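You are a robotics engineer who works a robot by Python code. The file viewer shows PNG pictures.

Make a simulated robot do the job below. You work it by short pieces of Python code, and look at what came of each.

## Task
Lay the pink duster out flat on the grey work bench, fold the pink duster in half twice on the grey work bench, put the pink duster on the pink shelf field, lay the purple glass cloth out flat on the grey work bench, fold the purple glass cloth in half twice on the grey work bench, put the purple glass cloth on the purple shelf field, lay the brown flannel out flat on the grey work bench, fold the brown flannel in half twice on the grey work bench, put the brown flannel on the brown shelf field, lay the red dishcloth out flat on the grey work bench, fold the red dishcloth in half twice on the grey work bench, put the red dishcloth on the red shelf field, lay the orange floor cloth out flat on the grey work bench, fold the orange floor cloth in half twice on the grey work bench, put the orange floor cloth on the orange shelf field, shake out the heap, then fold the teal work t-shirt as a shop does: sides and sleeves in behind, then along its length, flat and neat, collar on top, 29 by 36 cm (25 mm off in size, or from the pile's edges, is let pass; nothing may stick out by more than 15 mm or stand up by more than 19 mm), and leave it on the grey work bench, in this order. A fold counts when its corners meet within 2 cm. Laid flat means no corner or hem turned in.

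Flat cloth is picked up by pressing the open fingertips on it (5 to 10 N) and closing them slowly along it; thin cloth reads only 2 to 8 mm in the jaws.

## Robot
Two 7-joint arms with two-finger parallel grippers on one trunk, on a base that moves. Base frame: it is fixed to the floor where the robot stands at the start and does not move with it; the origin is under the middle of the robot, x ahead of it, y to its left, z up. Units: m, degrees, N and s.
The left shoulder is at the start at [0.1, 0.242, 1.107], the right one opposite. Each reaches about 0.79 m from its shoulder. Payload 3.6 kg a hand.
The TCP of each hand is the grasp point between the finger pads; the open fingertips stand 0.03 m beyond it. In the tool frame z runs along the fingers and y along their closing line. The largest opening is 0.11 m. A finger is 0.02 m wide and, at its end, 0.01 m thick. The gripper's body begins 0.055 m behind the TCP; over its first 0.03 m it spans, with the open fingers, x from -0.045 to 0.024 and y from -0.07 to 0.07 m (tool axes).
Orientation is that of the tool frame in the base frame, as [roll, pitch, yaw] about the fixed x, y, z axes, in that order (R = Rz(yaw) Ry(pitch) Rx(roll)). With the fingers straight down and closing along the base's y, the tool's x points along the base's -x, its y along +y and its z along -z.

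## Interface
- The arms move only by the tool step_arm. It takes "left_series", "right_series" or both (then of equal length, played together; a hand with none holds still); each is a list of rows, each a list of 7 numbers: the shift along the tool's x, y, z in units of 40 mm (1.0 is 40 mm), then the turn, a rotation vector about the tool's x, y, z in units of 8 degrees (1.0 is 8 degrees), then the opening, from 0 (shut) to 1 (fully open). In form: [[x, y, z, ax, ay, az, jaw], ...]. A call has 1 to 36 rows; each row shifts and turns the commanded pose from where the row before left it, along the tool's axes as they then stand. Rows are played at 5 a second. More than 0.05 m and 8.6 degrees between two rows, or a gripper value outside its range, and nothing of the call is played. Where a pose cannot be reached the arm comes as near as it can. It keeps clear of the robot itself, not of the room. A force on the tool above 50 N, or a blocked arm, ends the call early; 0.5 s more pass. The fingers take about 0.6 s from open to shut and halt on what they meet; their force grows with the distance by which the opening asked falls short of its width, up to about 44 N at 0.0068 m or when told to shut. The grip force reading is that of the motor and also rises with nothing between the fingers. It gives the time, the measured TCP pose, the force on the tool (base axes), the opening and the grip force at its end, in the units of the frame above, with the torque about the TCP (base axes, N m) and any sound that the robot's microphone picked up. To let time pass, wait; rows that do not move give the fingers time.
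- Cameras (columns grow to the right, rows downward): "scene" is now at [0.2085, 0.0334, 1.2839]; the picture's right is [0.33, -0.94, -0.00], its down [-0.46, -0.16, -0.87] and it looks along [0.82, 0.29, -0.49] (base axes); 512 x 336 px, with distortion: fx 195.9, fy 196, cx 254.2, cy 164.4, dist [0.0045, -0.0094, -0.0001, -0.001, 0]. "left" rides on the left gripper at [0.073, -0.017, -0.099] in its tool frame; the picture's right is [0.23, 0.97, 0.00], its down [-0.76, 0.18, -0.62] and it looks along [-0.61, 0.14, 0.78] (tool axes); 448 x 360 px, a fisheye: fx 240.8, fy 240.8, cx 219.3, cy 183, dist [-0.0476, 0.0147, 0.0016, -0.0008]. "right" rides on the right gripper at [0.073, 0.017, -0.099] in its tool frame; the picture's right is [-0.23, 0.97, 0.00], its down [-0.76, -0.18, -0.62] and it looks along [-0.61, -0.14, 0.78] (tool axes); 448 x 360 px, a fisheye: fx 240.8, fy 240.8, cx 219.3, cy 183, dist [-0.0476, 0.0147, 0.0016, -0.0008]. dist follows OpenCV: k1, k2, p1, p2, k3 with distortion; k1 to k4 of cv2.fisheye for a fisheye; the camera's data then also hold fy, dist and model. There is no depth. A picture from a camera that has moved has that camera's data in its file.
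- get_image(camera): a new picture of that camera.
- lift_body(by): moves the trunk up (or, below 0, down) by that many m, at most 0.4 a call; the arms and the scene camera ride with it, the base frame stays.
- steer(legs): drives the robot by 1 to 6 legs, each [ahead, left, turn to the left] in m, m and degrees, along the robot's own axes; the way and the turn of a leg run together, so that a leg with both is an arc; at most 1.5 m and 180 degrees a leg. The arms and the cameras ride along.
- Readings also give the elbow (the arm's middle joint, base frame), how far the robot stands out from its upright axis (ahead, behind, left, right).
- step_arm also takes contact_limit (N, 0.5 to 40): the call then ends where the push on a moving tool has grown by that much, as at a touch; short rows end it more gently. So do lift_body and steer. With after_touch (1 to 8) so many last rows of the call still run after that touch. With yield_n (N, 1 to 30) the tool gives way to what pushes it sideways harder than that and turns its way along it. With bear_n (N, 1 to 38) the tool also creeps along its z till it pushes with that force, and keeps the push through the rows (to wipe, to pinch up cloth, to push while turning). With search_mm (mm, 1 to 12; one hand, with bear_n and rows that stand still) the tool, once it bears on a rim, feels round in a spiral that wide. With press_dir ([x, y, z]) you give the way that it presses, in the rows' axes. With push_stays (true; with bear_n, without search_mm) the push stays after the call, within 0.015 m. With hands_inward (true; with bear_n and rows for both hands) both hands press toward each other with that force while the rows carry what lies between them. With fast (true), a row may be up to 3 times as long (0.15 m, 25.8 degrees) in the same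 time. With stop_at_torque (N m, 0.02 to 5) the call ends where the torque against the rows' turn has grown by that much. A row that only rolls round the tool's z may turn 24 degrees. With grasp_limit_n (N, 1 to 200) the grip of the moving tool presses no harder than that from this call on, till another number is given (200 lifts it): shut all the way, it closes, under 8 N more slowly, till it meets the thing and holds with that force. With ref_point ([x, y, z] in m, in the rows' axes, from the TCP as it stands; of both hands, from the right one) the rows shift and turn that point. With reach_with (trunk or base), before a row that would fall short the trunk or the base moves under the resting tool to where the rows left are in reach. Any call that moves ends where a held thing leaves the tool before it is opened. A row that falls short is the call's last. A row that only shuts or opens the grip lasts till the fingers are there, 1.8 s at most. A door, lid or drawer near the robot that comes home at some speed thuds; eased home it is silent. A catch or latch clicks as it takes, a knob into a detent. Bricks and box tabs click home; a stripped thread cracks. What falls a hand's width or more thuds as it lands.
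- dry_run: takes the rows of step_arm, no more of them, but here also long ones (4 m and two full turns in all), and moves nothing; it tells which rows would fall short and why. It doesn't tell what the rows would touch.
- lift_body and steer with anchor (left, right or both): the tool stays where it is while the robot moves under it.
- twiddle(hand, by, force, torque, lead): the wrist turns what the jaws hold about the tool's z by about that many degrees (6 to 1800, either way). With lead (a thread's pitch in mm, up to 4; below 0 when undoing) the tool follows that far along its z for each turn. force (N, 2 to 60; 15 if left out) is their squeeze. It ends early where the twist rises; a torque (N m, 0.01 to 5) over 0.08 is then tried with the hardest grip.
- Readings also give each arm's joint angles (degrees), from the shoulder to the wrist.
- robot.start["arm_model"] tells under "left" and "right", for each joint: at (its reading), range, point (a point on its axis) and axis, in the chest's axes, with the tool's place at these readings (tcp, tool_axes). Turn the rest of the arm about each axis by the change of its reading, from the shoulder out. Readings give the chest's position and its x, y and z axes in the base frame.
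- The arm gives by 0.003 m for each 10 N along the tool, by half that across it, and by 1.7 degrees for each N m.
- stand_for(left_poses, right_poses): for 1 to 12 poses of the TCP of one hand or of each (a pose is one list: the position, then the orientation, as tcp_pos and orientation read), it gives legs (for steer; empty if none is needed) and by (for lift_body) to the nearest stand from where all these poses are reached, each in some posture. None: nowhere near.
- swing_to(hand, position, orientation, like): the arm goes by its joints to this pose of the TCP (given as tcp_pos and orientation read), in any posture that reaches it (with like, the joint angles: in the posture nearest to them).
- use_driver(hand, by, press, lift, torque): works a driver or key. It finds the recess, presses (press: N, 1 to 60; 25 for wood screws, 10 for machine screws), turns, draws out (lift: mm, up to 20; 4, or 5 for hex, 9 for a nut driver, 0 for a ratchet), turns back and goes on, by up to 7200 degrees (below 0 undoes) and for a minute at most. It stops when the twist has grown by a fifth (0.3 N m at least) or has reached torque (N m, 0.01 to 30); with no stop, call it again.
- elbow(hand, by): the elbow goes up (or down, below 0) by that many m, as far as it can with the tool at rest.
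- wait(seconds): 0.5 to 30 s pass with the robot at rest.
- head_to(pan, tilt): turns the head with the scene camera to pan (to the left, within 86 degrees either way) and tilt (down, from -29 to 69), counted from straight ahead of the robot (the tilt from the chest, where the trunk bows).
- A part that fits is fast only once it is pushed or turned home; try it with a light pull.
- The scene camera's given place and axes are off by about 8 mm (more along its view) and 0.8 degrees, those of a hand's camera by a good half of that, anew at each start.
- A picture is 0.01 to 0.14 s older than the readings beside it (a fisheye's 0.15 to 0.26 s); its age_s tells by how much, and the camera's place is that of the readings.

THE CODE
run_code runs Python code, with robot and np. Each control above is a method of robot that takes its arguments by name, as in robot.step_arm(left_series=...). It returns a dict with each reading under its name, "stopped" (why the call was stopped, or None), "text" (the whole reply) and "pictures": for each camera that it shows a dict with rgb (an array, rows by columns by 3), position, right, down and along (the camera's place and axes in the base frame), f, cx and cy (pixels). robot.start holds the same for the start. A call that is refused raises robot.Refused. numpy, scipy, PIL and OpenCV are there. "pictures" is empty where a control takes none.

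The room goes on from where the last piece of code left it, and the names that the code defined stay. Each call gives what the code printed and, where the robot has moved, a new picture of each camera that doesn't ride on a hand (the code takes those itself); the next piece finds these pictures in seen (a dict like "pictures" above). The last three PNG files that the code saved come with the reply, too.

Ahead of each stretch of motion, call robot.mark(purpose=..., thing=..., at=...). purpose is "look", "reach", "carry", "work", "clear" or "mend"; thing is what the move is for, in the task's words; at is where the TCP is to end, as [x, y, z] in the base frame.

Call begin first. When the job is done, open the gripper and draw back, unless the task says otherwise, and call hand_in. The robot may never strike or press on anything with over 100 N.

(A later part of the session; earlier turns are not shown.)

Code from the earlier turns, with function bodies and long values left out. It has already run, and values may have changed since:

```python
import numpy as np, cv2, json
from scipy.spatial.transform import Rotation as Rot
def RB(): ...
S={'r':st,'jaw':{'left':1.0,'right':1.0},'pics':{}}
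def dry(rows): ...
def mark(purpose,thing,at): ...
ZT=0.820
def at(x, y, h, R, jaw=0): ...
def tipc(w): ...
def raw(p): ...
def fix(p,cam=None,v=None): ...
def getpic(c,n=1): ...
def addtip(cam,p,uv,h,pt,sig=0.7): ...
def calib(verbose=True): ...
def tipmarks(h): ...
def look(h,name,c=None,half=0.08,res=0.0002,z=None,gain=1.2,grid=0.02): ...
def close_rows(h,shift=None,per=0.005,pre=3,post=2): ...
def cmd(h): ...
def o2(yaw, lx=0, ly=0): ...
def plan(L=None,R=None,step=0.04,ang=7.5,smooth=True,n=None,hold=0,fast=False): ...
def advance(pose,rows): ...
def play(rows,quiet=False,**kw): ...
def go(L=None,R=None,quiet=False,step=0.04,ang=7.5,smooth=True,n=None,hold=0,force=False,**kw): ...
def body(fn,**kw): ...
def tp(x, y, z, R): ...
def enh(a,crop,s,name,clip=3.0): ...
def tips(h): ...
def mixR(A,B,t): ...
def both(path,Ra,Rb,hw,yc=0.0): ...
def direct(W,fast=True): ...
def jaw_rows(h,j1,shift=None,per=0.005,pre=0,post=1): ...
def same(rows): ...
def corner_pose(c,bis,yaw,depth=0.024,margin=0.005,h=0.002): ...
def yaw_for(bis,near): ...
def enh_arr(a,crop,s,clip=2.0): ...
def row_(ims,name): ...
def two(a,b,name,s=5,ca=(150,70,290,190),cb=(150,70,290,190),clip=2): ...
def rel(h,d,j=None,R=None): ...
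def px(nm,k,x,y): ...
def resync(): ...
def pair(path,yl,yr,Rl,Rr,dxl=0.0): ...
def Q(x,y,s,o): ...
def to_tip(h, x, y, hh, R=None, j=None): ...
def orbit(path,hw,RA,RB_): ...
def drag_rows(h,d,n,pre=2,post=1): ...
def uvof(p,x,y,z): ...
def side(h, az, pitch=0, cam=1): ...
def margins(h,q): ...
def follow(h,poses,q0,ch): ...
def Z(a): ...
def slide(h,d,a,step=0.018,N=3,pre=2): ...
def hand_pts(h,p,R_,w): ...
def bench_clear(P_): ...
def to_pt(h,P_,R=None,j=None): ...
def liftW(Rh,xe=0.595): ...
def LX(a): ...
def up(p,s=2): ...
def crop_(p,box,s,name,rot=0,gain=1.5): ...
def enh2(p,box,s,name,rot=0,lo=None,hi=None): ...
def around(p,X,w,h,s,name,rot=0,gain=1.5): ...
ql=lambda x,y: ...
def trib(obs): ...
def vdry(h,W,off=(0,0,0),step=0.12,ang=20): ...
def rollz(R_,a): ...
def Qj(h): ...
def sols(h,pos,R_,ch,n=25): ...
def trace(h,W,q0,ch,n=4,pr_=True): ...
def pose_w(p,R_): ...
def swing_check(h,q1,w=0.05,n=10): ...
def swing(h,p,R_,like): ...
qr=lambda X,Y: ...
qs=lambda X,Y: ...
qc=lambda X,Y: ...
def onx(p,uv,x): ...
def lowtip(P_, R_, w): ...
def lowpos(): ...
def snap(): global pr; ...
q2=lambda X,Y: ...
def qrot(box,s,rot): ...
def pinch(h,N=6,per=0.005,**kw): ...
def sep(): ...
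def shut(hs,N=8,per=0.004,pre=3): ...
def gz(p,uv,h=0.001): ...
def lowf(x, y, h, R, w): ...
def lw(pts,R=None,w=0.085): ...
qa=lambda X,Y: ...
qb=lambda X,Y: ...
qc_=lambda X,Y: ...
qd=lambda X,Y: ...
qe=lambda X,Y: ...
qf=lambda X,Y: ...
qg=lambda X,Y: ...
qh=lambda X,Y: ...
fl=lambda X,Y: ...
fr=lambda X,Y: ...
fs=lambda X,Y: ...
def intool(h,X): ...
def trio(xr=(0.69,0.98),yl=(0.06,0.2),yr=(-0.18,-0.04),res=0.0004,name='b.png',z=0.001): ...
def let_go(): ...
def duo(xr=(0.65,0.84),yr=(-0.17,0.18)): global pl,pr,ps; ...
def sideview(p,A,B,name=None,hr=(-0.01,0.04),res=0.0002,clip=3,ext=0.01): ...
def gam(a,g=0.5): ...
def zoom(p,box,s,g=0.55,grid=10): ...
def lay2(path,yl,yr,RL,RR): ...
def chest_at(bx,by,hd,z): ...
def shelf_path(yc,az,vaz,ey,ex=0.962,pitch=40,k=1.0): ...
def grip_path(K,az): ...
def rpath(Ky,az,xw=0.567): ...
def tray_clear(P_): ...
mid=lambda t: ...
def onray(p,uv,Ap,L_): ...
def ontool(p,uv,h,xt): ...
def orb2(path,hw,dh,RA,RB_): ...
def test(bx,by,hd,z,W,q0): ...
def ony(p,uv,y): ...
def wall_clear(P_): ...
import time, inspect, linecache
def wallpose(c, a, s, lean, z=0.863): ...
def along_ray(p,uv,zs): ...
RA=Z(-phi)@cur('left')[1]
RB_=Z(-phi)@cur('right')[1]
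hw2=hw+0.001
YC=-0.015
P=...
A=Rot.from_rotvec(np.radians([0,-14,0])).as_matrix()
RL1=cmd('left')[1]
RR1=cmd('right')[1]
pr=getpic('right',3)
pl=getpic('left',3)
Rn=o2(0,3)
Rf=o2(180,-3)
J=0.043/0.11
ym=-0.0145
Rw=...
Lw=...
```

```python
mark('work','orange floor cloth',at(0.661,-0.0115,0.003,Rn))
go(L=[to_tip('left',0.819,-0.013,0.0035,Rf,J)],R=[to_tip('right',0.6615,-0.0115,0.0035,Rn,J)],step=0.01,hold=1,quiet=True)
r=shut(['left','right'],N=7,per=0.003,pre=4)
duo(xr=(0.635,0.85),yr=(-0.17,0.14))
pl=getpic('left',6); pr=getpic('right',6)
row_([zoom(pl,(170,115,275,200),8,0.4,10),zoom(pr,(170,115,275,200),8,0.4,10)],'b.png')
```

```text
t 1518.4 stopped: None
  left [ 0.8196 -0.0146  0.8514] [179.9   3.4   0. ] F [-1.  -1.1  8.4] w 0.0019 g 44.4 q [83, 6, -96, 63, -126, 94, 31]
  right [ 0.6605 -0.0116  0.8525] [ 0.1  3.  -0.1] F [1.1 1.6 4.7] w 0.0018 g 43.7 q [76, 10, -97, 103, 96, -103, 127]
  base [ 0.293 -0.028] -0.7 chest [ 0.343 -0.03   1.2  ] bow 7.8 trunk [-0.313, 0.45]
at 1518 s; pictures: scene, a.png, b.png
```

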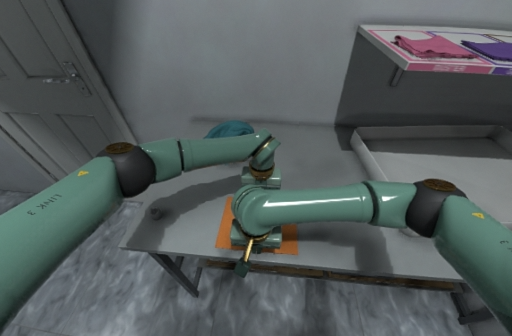

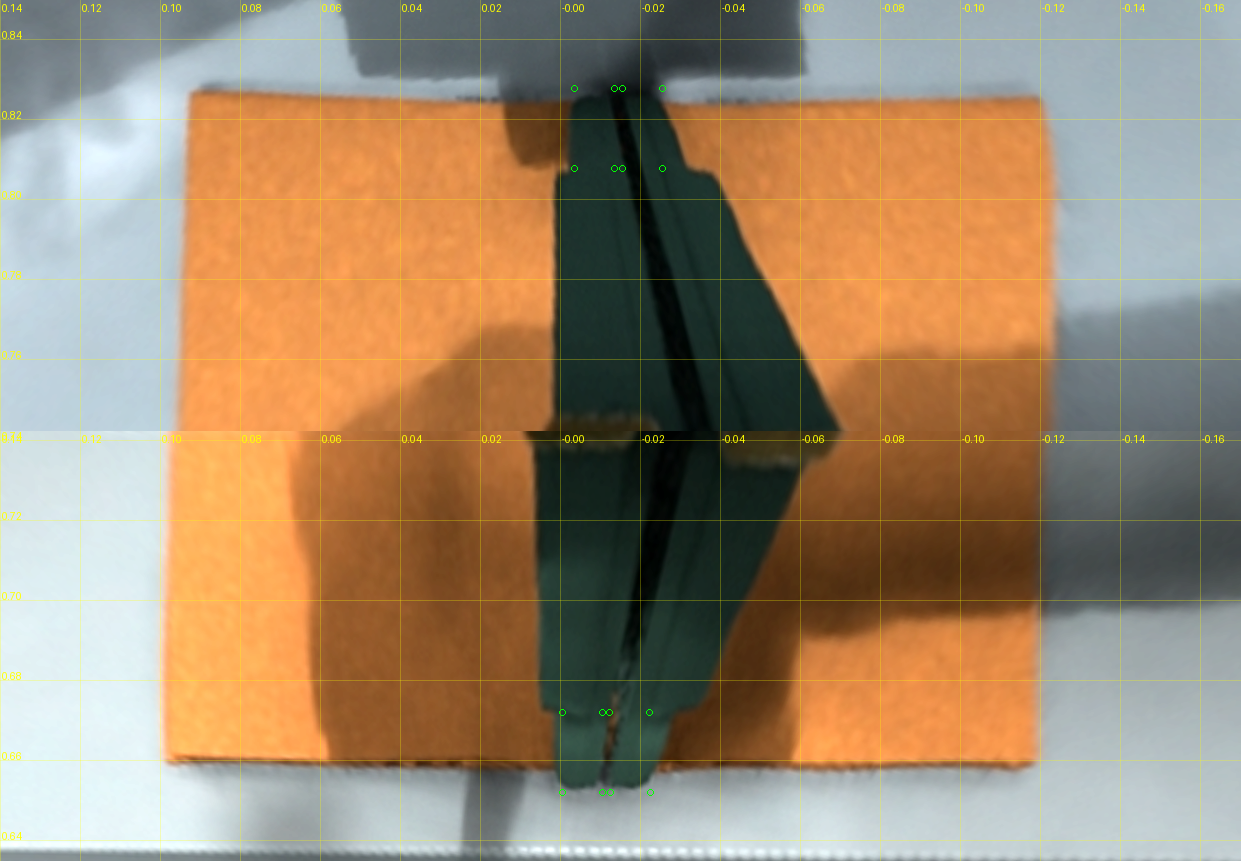

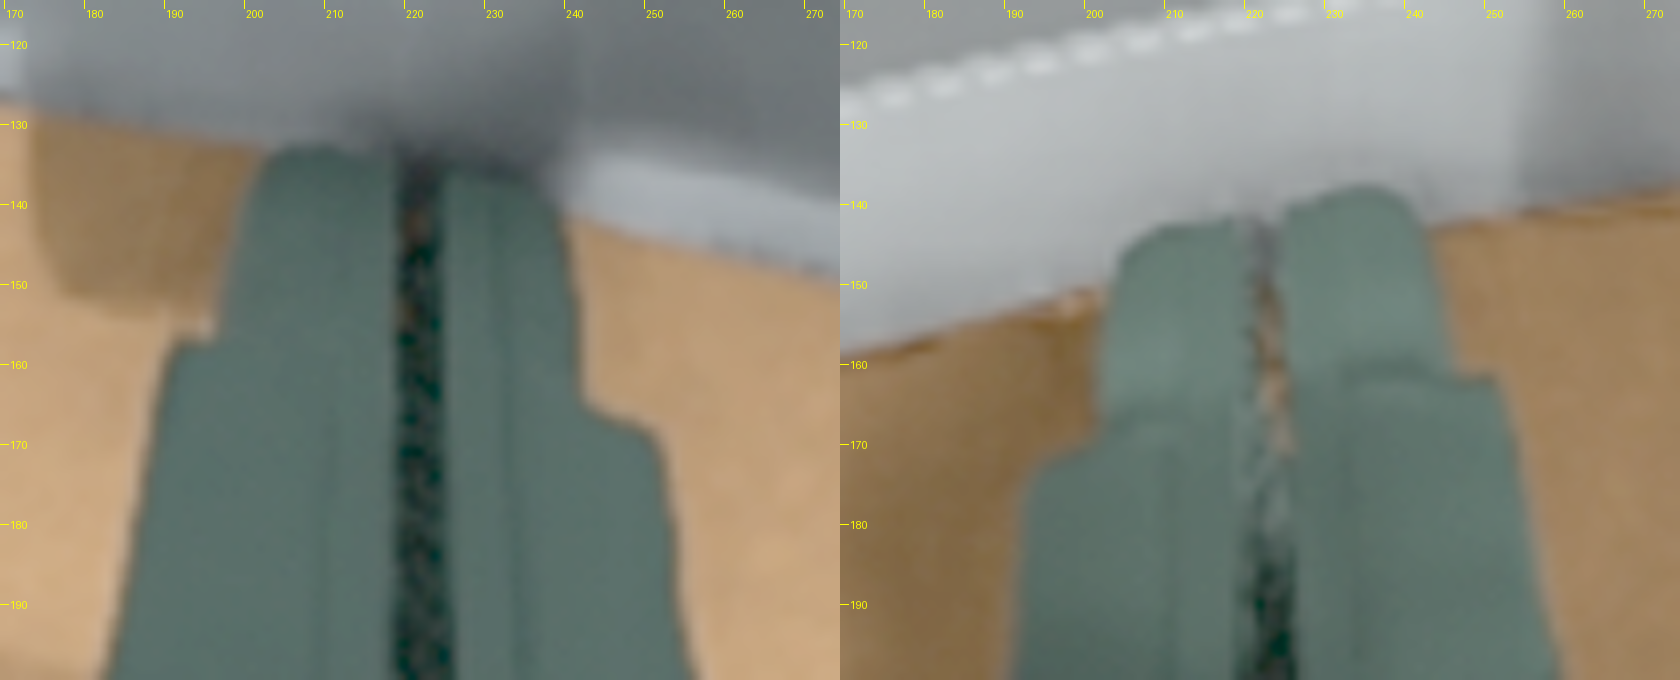

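```python
S['cmd']={}
mark('work','orange floor cloth',(0.82,-0.014,ZT+0.11))
tl,tr=tips('left'),tips('right'); print(tl,tr)
go(L=[rel('left',(0,0,0.025)),to_pt('left',[tl[0],tl[1],ZT+0.07],None,0)],R=[rel('right',(0,0,0.025)),to_pt('right',[tr[0]+0.001,tr[1],ZT+0.07],None,0)],step=0.015,hold=2)
pl=getpic('left',5); pr=getpic('right',5); ps=getpic('scene',2)
zoom(pl,(90,60,350,240),4.5,0.45,20).save('a.png'); zoom(pr,(90,60,350,240),4.5,0.45,20).save('b.png')
```

```text
[ 0.81781864 -0.01456959  0.82145281] [ 0.66209215 -0.01160182  0.82254116]
t 1519.8 stopped: None
  left [ 0.8203 -0.0139  0.9168] [180.    3.5   0. ] F [ 0.3 -0.1 -0.7] w 0.0019 g 44.0 q [90, 8, -95, 70, -123, 100, 32]
  right [ 0.6614 -0.012   0.9164] [ 0.1  2.8 -0.2] F [ 0.  -0.1  0.5] w 0.0018 g 43.6 q [85, 10, -95, 108, 107, -106, 132]
  base [ 0.293 -0.028] -0.7 chest [ 0.342 -0.03   1.2  ] bow 7.8 trunk [-0.313, 0.45]
at 1520 s; pictures: scene, a.png, b.png
```

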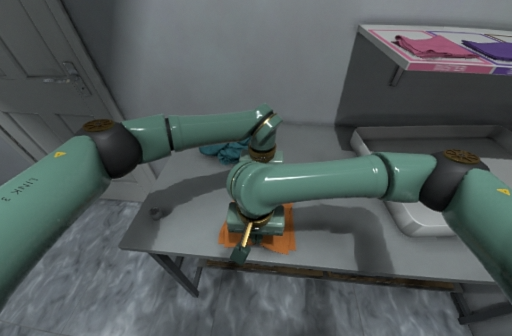

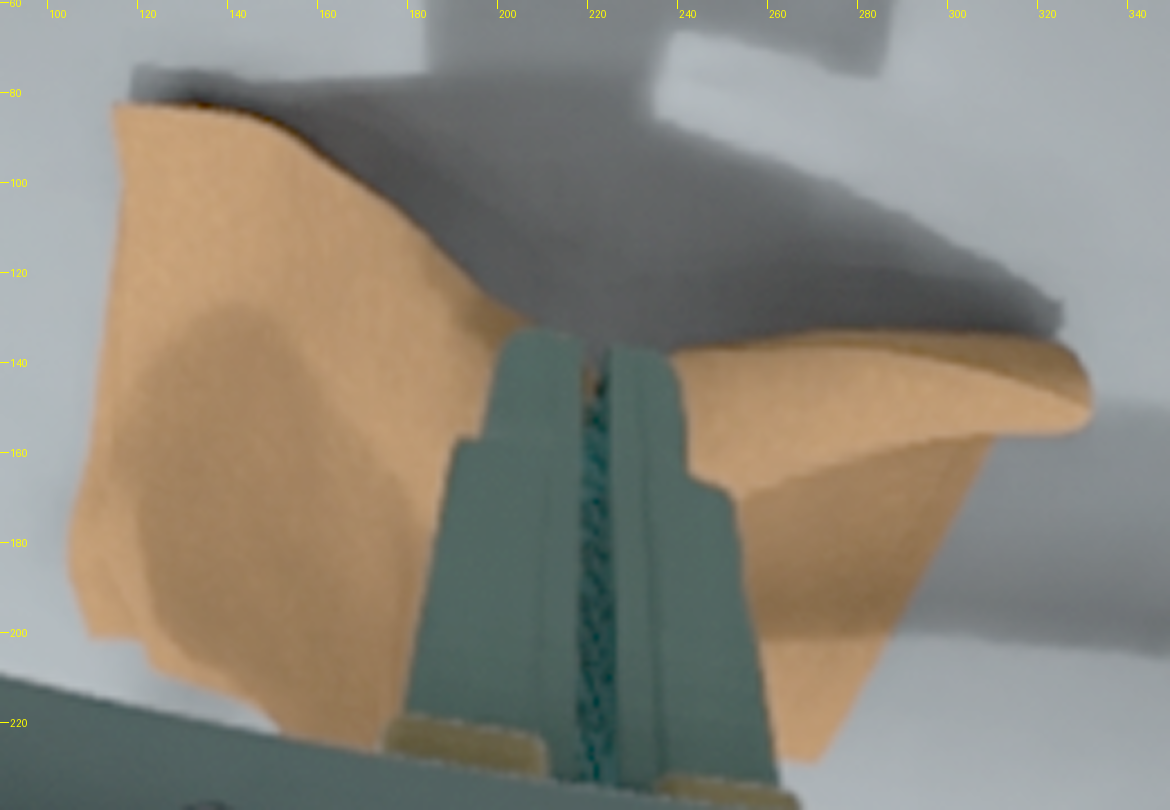

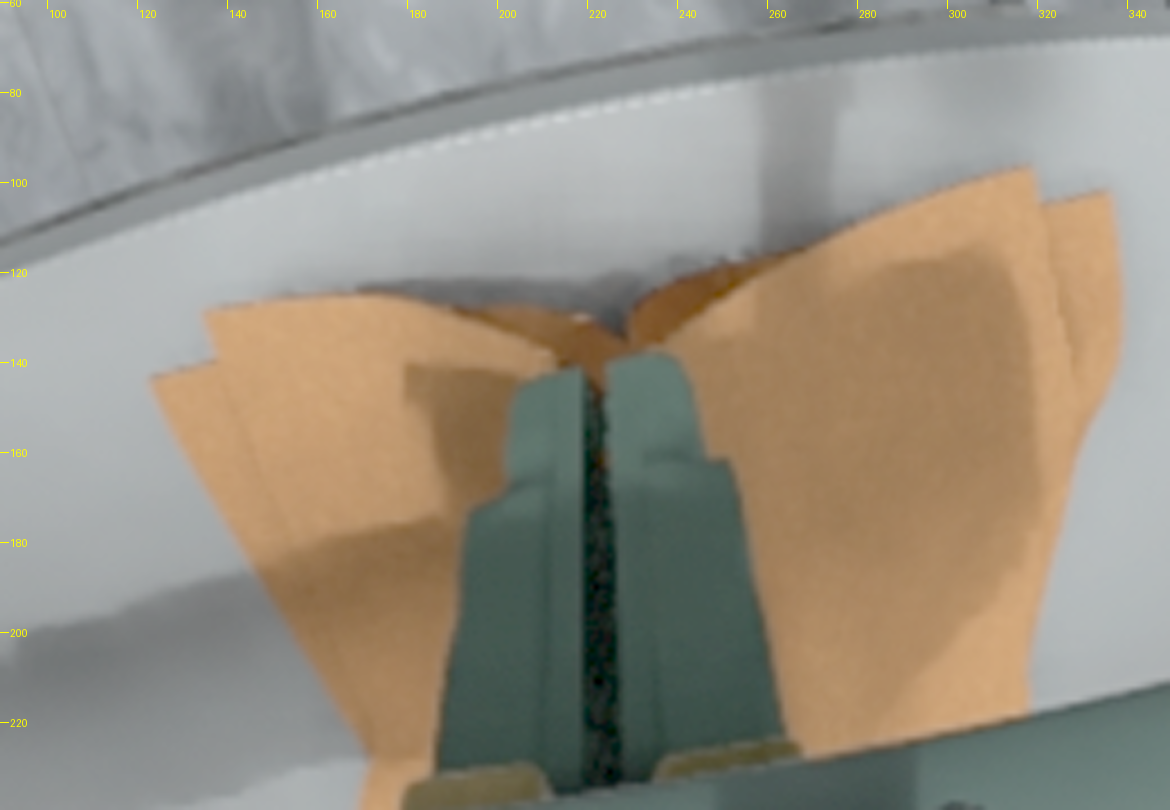

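```python
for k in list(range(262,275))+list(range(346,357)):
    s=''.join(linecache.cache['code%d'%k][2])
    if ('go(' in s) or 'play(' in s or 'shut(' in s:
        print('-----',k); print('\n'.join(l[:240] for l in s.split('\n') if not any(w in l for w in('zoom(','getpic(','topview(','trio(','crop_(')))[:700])
zoom(ps,(205,190,315,265),10,0.5,10).save('a.png')
```

```text
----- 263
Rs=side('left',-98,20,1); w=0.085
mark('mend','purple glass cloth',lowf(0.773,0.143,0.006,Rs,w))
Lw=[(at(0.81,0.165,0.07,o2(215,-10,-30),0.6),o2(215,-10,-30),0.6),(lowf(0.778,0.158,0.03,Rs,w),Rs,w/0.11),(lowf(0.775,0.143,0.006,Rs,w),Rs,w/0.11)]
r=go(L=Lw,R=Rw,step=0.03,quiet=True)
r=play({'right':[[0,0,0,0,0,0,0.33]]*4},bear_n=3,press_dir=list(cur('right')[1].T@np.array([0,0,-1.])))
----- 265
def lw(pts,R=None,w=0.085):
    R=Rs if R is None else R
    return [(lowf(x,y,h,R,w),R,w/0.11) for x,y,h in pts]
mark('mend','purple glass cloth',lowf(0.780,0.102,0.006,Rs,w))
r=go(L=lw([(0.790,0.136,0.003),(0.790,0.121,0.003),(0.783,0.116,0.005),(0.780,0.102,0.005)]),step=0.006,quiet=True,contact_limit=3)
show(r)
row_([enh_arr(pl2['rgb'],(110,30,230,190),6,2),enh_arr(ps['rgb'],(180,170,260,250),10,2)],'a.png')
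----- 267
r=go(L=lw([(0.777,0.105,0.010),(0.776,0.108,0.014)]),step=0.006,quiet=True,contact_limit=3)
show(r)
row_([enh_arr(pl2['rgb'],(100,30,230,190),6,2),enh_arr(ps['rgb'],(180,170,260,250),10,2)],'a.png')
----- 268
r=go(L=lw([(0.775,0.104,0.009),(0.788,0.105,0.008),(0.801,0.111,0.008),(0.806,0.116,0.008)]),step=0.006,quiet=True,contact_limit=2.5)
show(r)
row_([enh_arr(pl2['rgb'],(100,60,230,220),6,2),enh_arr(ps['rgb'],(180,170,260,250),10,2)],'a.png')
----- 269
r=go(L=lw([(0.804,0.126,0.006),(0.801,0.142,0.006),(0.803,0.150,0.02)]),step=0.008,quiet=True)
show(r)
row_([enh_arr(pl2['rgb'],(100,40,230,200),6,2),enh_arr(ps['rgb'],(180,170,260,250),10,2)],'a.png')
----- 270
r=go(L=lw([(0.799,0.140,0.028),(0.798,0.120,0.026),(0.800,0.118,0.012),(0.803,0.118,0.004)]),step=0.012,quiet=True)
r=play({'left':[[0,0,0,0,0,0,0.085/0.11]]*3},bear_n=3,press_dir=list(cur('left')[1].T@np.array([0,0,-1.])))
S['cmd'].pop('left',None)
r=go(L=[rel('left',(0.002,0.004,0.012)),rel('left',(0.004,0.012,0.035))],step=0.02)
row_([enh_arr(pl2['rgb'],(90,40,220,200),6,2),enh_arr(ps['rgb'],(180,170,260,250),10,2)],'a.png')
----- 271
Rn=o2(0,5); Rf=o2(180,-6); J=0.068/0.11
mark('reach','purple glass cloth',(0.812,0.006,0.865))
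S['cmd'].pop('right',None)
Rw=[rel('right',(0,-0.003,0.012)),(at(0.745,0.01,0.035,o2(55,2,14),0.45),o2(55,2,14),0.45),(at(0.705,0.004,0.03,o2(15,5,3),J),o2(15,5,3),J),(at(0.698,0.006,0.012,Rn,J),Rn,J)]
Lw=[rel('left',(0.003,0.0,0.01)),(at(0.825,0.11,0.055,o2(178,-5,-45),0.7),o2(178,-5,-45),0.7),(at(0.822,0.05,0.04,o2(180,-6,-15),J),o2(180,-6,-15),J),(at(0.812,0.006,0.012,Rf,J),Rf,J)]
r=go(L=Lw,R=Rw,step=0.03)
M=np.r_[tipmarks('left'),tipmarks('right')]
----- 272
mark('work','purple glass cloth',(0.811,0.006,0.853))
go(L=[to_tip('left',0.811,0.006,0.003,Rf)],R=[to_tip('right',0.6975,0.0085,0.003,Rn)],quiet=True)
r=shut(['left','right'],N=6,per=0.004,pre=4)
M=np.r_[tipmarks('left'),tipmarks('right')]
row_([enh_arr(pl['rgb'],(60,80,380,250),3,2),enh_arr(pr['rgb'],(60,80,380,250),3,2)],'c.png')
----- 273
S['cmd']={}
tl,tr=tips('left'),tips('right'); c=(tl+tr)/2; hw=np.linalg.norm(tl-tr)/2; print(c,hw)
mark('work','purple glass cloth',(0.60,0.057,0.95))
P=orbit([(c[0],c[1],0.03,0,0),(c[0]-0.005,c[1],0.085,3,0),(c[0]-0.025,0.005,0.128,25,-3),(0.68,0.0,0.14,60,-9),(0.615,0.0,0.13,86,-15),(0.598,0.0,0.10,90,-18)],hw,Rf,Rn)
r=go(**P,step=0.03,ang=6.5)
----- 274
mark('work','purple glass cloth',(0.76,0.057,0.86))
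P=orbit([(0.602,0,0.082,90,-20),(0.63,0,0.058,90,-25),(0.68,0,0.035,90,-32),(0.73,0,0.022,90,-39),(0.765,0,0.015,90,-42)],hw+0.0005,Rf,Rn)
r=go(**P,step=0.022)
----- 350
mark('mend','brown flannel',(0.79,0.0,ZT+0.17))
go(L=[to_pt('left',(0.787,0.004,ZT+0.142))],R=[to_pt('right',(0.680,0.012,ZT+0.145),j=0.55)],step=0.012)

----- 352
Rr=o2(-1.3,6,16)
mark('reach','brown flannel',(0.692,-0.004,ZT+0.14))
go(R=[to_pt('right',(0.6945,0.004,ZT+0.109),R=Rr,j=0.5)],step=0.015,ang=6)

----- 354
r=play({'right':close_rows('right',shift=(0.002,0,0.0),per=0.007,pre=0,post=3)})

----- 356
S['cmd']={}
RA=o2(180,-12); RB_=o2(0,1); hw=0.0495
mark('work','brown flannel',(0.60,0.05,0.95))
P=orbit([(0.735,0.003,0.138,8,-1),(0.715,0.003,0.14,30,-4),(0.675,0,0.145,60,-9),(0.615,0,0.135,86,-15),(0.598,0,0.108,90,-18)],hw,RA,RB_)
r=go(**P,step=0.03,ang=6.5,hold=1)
at 1520 s; pictures: a.png
```

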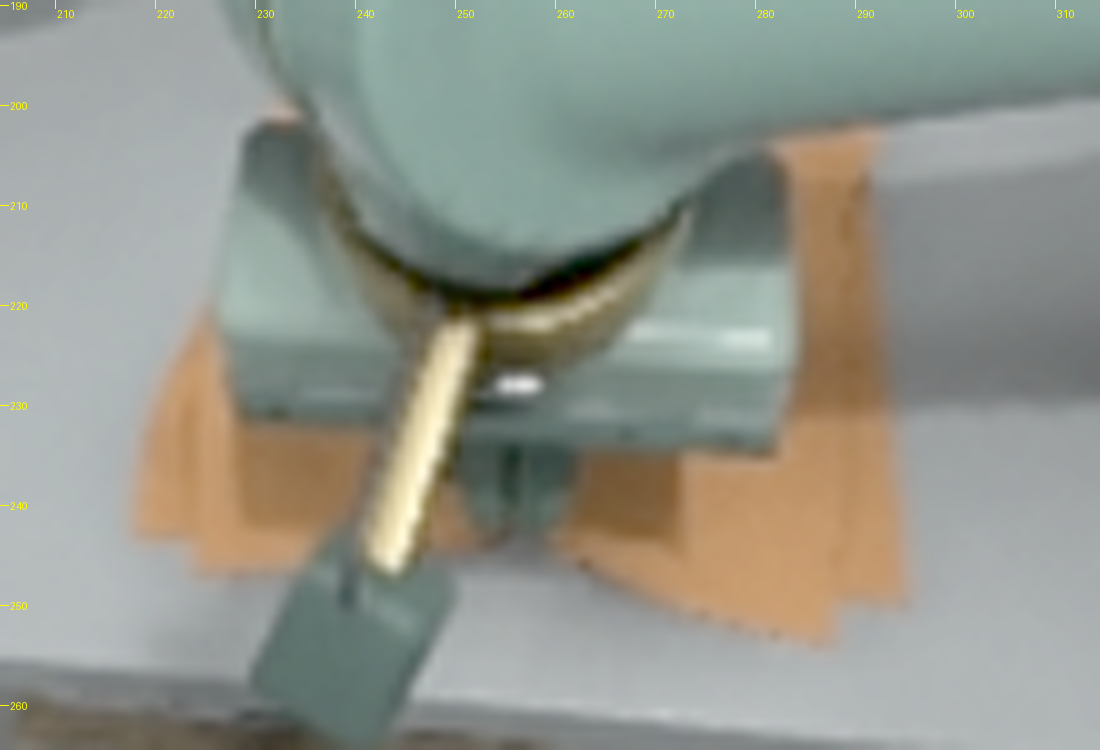

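```python
go(L=[to_pt('left',[tl[0]+0.001,tl[1],ZT+0.115],o2(180,-6),0)],R=[to_pt('right',[tr[0]+0.002,tr[1],ZT+0.103],None,0)],step=0.012,hold=2)
pl=getpic('left',5); pr=getpic('right',5); ps=getpic('scene',3)
zoom(pl,(110,50,330,240),5,0.45,20).save('a.png'); zoom(pr,(130,70,330,220),6,0.45,10).save('b.png'); zoom(ps,(205,200,315,275),10,0.5,10).save('c.png')
```

```text
t 1521.3 stopped: None
  left [ 0.8209 -0.0153  0.9643] [180.    6.   -0.3] F [-1.  -0.2  0.5] w 0.0019 g 43.7 q [95, 8, -94, 68, -119, 106, 27]
  right [ 0.6623 -0.0119  0.9513] [-0.1  2.7 -0.2] F [0.8 0.1 0.6] w 0.0018 g 43.5 q [90, 10, -93, 109, 114, -109, 134]
  base [ 0.293 -0.028] -0.7 chest [ 0.342 -0.03   1.2  ] bow 7.8 trunk [-0.313, 0.45]
at 1522 s; pictures: scene, a.png, b.png, c.png
```

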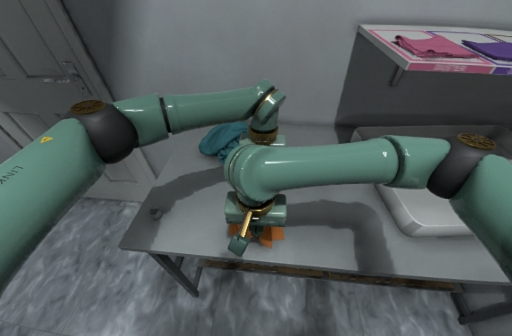

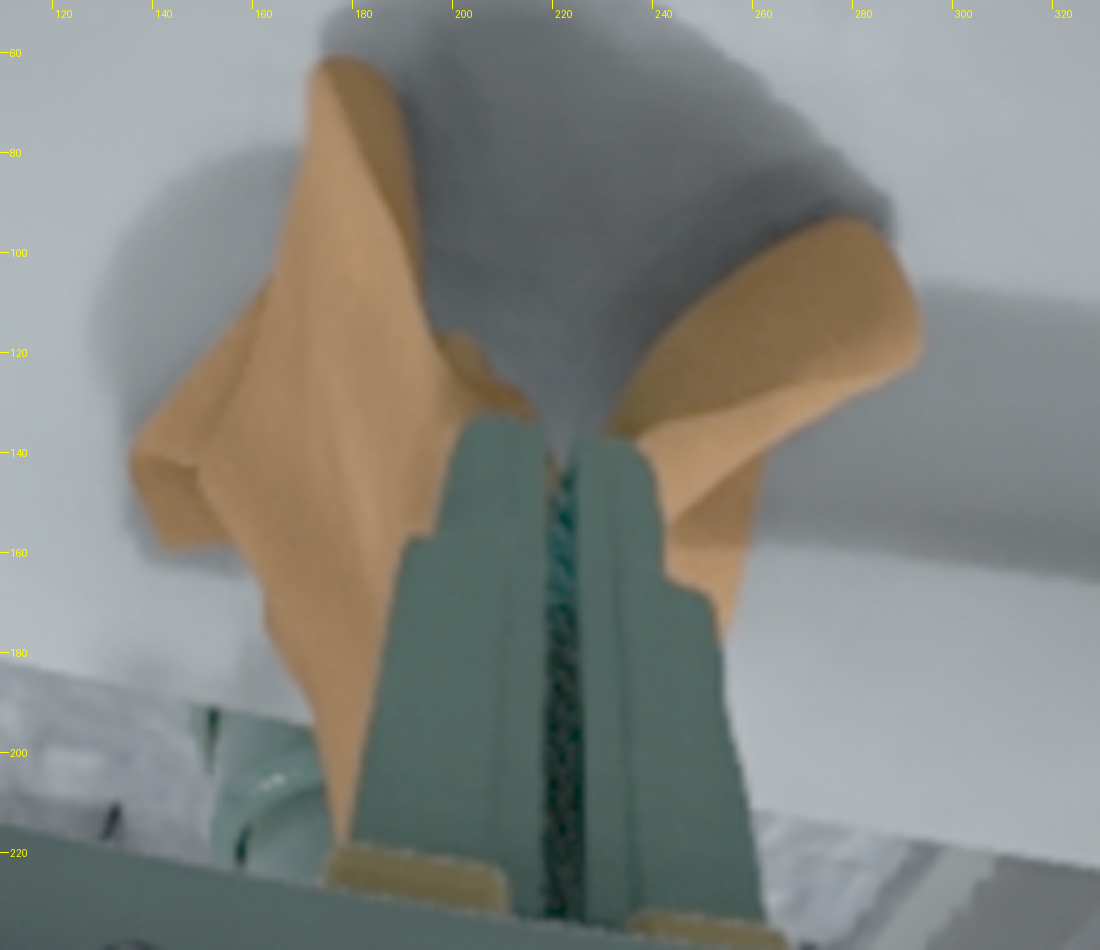

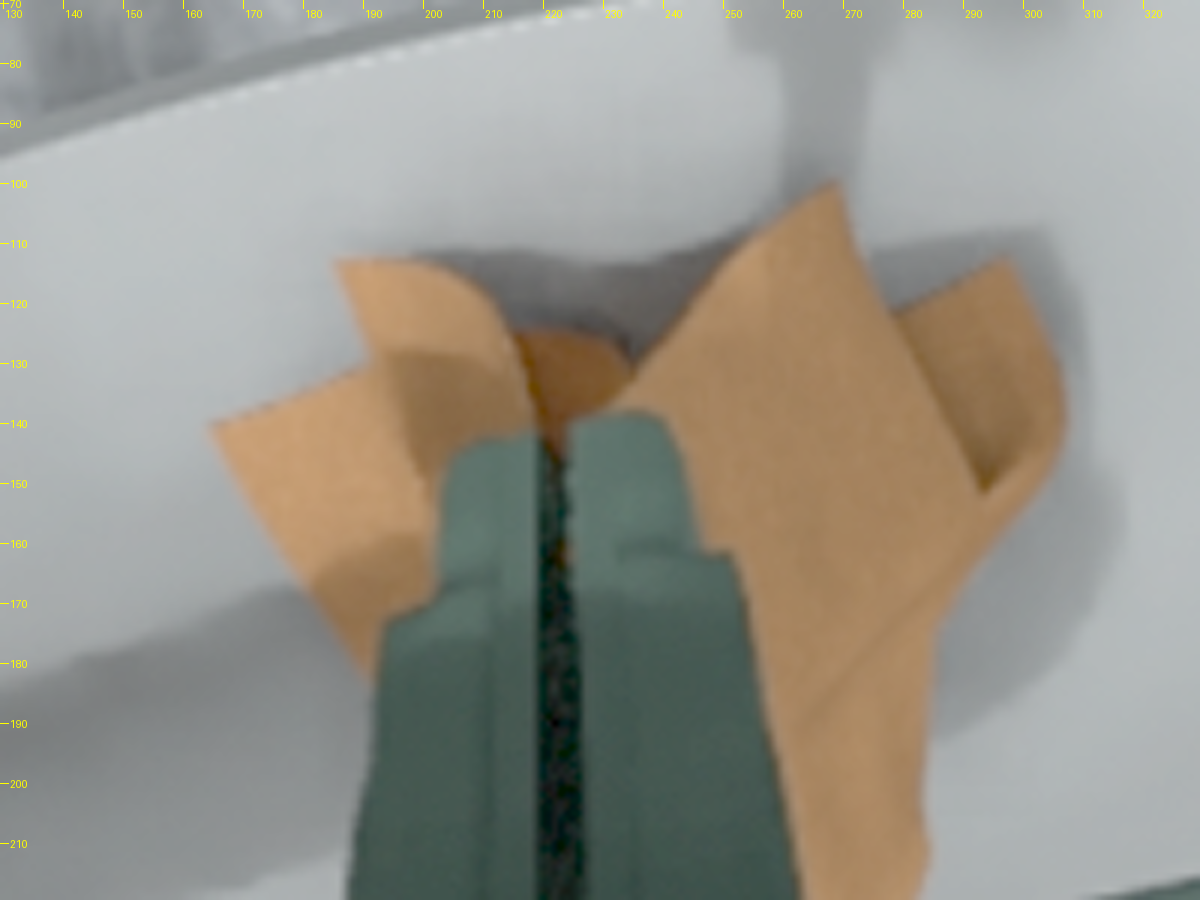

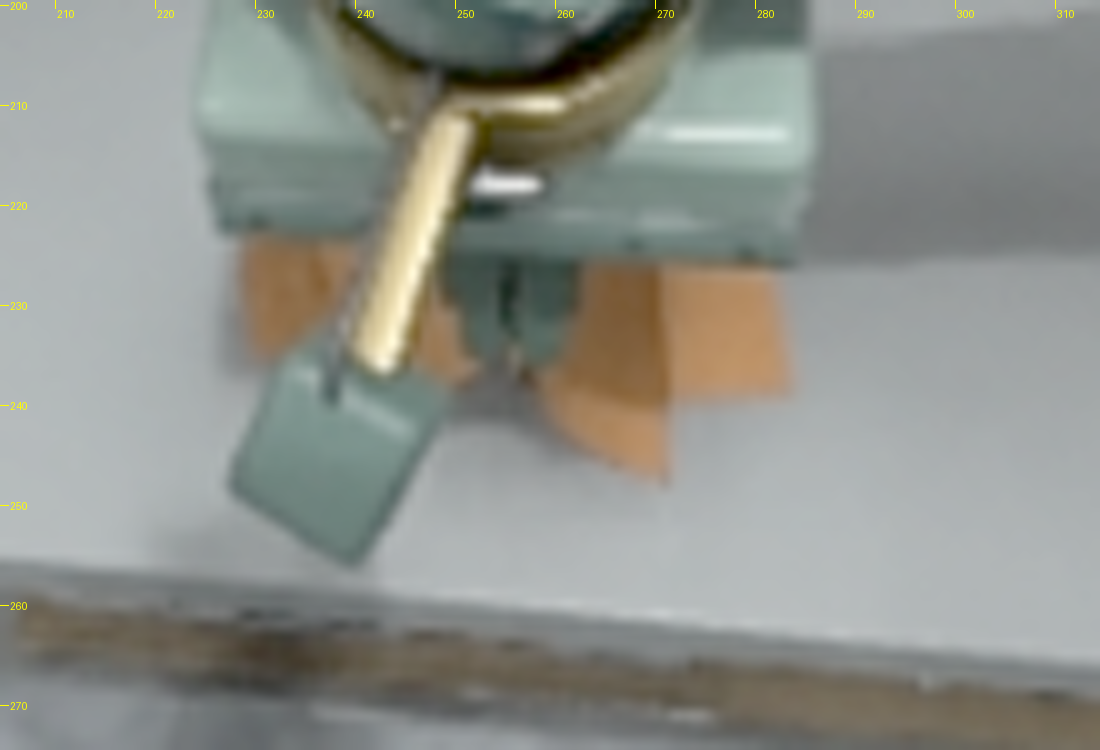

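```python
print('botR',trib([(pr,(165,140.5)),(ps,(283.5,239))]))
print('topR',trib([(pr,(185.5,112.5)),(ps,(271.5,248))]))
print('botL',trib([(pr,(297,113)),(pl,(142,159))]),trib([(pr,(297,113)),(ps,(229,236))]))
print('topL',gz(pr,(268.5,99.5),0.003),gz(pr,(268.5,99.5),0.015))
for uv in[(234,132),(220,124.5)]:
    print(uv,[np.round(gz(pr,uv,h)[0],3) for h in(0.0,0.02,0.04,0.06,0.08)])
for uv in[(177,61),(285,105)]:
    print(uv,[np.round(gz(pl,uv,h)[0],3) for h in(0.0,0.02,0.04,0.06)])
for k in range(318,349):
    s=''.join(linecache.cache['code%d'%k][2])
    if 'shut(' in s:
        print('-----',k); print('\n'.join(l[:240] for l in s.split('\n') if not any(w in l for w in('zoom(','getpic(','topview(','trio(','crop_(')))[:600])
```

```text
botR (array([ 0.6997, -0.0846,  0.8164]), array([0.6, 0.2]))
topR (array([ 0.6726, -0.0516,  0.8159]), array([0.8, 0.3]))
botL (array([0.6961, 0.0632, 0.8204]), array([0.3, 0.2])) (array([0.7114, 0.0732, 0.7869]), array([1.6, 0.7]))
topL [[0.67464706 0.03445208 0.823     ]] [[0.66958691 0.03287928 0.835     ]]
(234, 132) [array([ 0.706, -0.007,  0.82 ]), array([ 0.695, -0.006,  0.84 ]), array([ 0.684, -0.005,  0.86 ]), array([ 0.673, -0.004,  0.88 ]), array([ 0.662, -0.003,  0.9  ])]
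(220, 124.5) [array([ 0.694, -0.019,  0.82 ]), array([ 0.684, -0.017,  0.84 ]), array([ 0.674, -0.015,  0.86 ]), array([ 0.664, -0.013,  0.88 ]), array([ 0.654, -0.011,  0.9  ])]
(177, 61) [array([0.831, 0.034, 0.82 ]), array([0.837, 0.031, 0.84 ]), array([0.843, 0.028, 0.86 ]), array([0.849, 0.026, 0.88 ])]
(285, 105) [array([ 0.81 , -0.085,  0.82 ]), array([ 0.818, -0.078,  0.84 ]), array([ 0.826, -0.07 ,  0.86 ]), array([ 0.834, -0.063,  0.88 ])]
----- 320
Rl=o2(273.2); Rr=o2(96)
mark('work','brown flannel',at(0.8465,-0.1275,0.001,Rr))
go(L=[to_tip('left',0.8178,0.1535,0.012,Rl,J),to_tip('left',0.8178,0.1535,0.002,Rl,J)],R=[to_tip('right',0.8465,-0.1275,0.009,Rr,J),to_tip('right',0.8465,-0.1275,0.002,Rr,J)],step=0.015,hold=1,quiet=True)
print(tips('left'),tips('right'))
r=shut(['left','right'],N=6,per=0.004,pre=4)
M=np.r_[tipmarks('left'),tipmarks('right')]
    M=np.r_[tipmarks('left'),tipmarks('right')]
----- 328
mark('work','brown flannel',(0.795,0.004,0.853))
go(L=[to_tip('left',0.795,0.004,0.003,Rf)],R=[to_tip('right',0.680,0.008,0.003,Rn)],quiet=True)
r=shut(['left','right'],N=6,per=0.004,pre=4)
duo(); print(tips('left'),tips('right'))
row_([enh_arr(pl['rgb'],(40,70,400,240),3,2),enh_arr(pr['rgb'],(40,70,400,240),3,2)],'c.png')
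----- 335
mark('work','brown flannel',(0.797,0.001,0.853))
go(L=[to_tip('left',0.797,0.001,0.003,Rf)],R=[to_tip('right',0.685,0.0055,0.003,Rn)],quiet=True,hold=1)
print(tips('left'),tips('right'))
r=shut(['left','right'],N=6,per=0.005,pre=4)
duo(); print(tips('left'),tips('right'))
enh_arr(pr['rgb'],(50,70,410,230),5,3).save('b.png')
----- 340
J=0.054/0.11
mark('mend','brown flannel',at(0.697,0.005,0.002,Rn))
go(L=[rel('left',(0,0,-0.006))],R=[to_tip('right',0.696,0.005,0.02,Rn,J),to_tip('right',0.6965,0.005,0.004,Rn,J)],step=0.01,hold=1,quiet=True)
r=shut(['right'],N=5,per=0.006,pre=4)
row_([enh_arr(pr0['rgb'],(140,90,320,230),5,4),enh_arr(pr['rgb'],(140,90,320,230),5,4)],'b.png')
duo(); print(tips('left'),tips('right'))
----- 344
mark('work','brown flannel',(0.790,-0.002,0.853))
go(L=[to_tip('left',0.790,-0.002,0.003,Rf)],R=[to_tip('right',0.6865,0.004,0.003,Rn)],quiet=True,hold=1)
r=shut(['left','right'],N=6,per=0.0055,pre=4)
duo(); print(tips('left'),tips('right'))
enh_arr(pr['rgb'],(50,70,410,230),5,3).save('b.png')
at 1522 s; pictures: none, as the robot has not moved
```

```python
pr0=pr
mark('mend','orange floor cloth',(0.675,-0.008,ZT+0.09))
go(R=[to_pt('right',[0.669,-0.009,ZT+0.072],None,0)],step=0.008,hold=2)
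pl=getpic('left',5); pr=getpic('right',5); ps=getpic('scene',3)
zoom(pl,(110,50,330,240),5,0.45,20).save('a.png'); zoom(pr,(130,70,330,220),6,0.45,10).save('b.png'); zoom(ps,(205,200,315,275),10,0.5,10).save('c.png')
```

```text
t 1523.4 stopped: None
  left [ 0.8215 -0.015   0.9646] [180.    6.   -0.3] F [-1.2 -0.2 -0.6] w 0.0019 g 44.3 q [95, 8, -94, 68, -119, 106, 28]
  right [ 0.6679 -0.0103  0.9242] [-0.1  2.7 -0.2] F [ 0.6 -0.   0.6] w 0.0018 g 43.5 q [86, 10, -94, 107, 108, -107, 131]
  base [ 0.293 -0.028] -0.7 chest [ 0.342 -0.03   1.2  ] bow 7.8 trunk [-0.313, 0.45]
at 1523 s; pictures: scene, a.png, b.png, c.png
```

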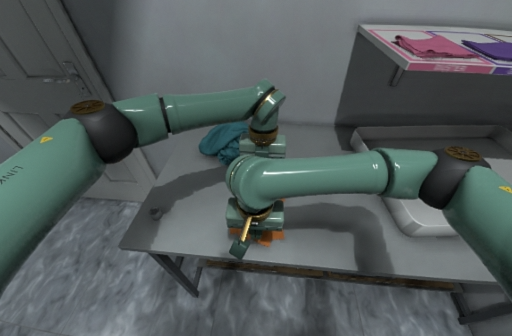

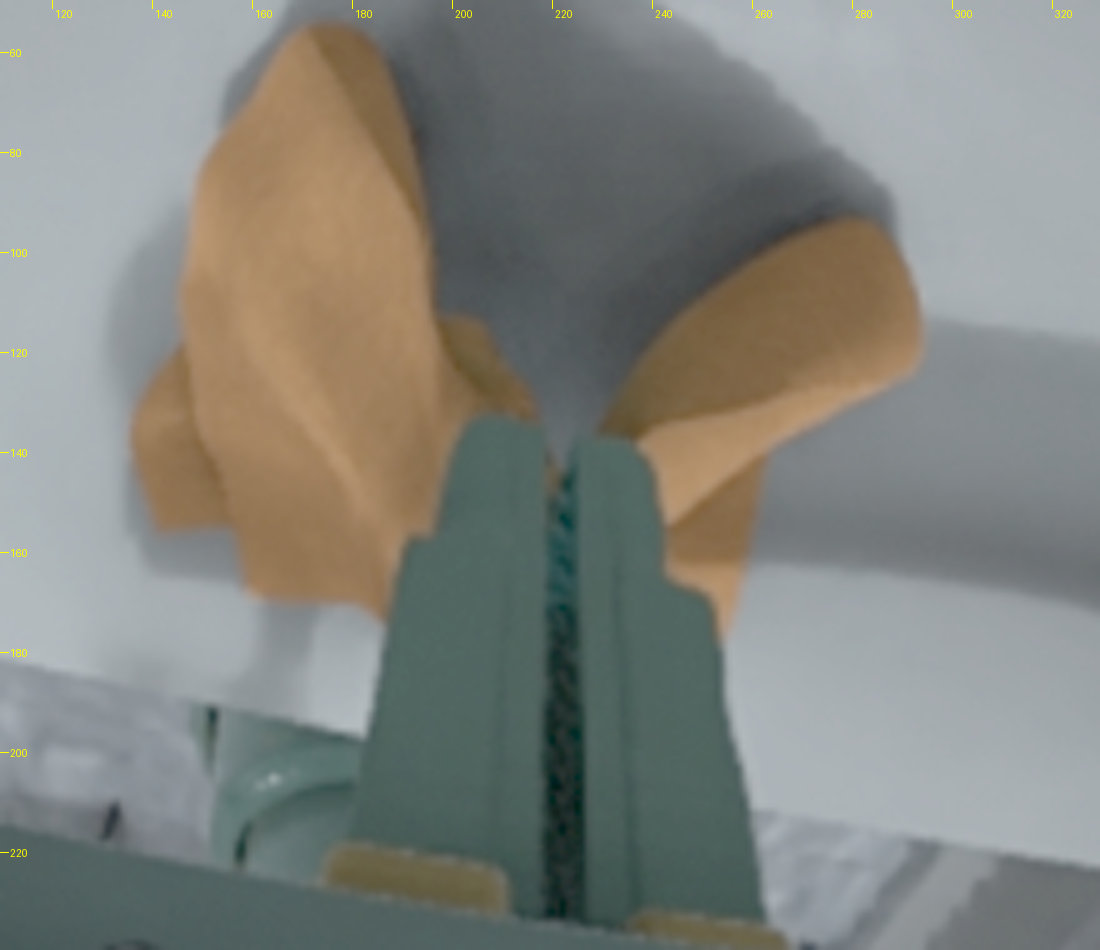

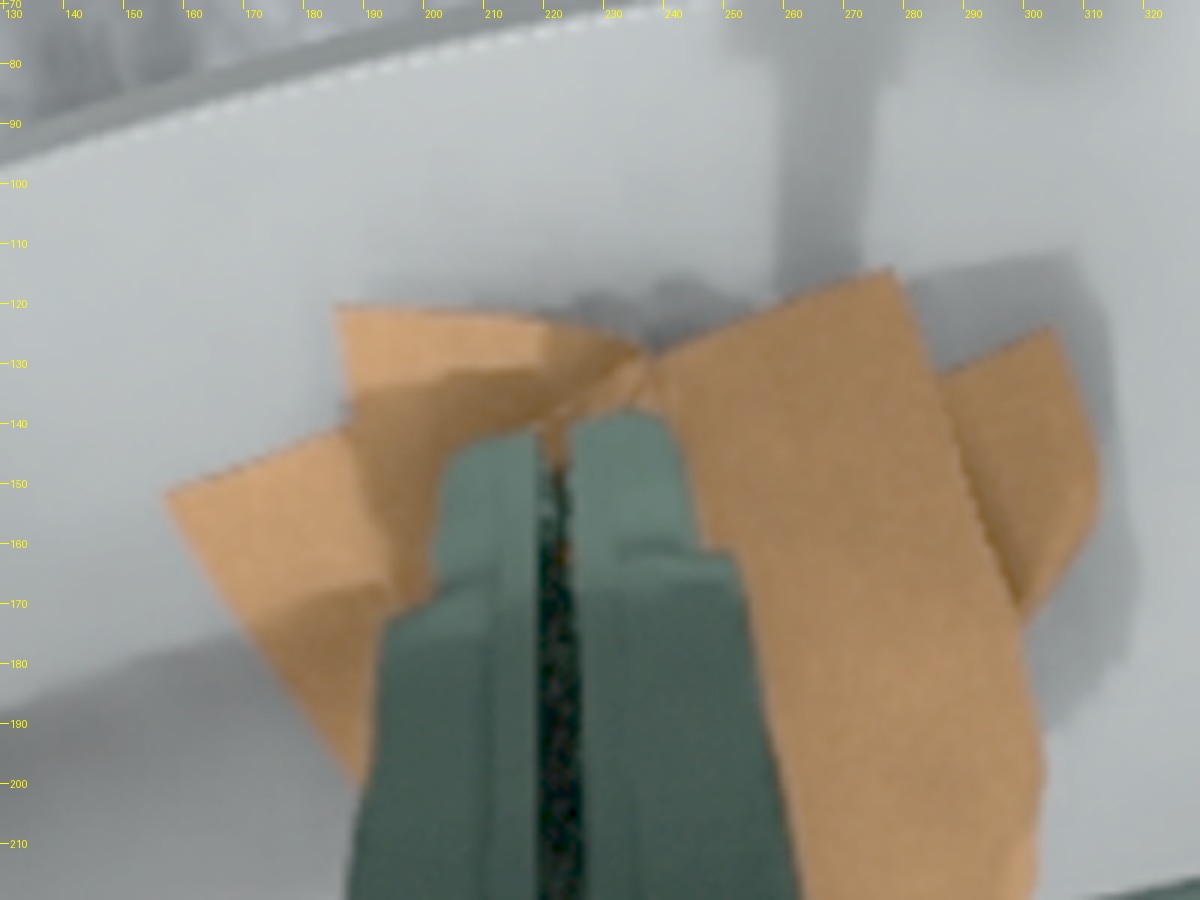

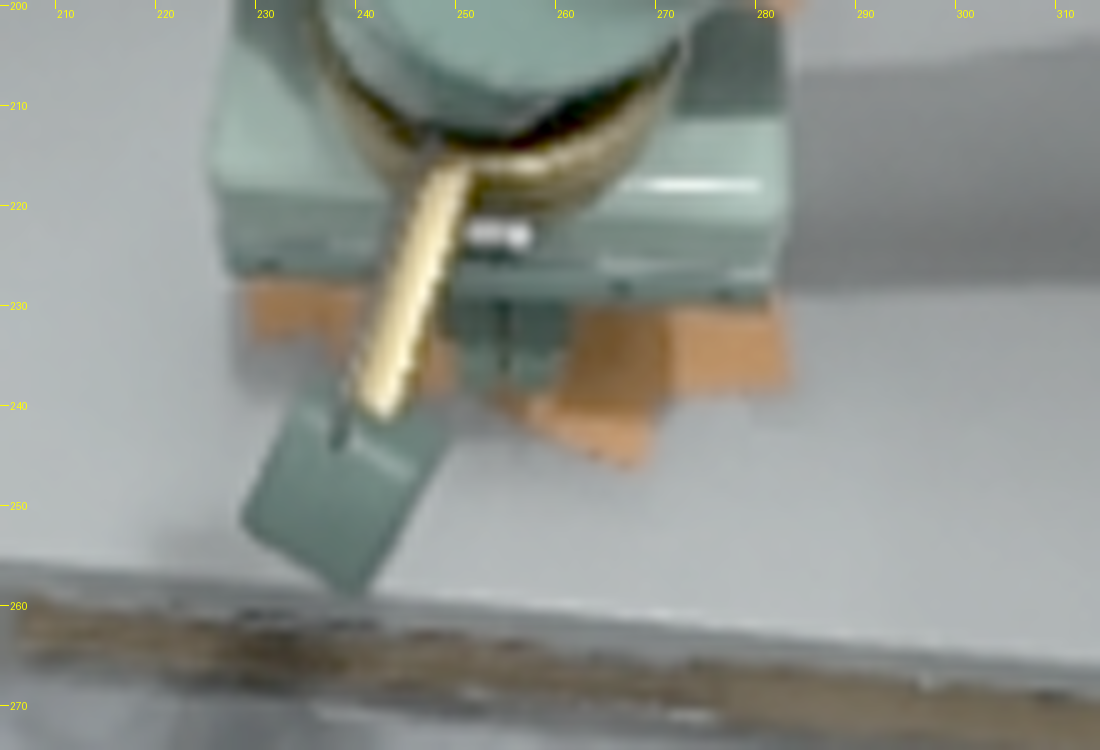

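```python
def slope(a,hr,xr,ll,lr,L=0.157,y=-0.012):
    Rl_=o2(180,ll); Rr_=o2(0,lr)
    return (tp(xr+L*np.cos(np.radians(a)),y-0.002,ZT+hr+L*np.sin(np.radians(a)),Rl_),Rl_,0),(tp(xr,y,ZT+hr,Rr_),Rr_,0)
Q=[slope(14,0.105,0.670,0,8),slope(26,0.125,0.682,12,21),slope(38,0.125,0.695,23,33),slope(47,0.12,0.705,32,42)]
W=dict(L=[q[0] for q in Q],R=[q[1] for q in Q])
mark('mend','orange floor cloth',W['R'][-1][0])
r=go(**W,step=0.015,ang=4,hold=5)
pl=getpic('left',4); pr=getpic('right',4); ps=getpic('scene',3)
zoom(pl,(110,20,330,240),4.5,0.45,20).save('a.png'); zoom(pr,(130,50,330,220),6,0.45,10).save('b.png'); zoom(ps,(185,150,335,275),7,0.5,10).save('c.png')
```

```text
t 1526.7 stopped: None
  left [ 0.7961 -0.0149  1.0755] [-179.7  -31.9    0. ] F [-0.4  0.7 -1. ] w 0.0019 g 44.2 q [109, 17, -95, 108, -144, 104, 60]
  right [ 0.6843 -0.0123  0.96  ] [ 0.  41.8  0. ] F [ 0.3 -0.1  0.5] w 0.0018 g 44.3 q [96, 4, -108, 123, 84, -122, 164]
  base [ 0.293 -0.028] -0.7 chest [ 0.342 -0.029  1.201] bow 7.8 trunk [-0.313, 0.45]
at 1528 s; pictures: scene, a.png, b.png, c.png
```

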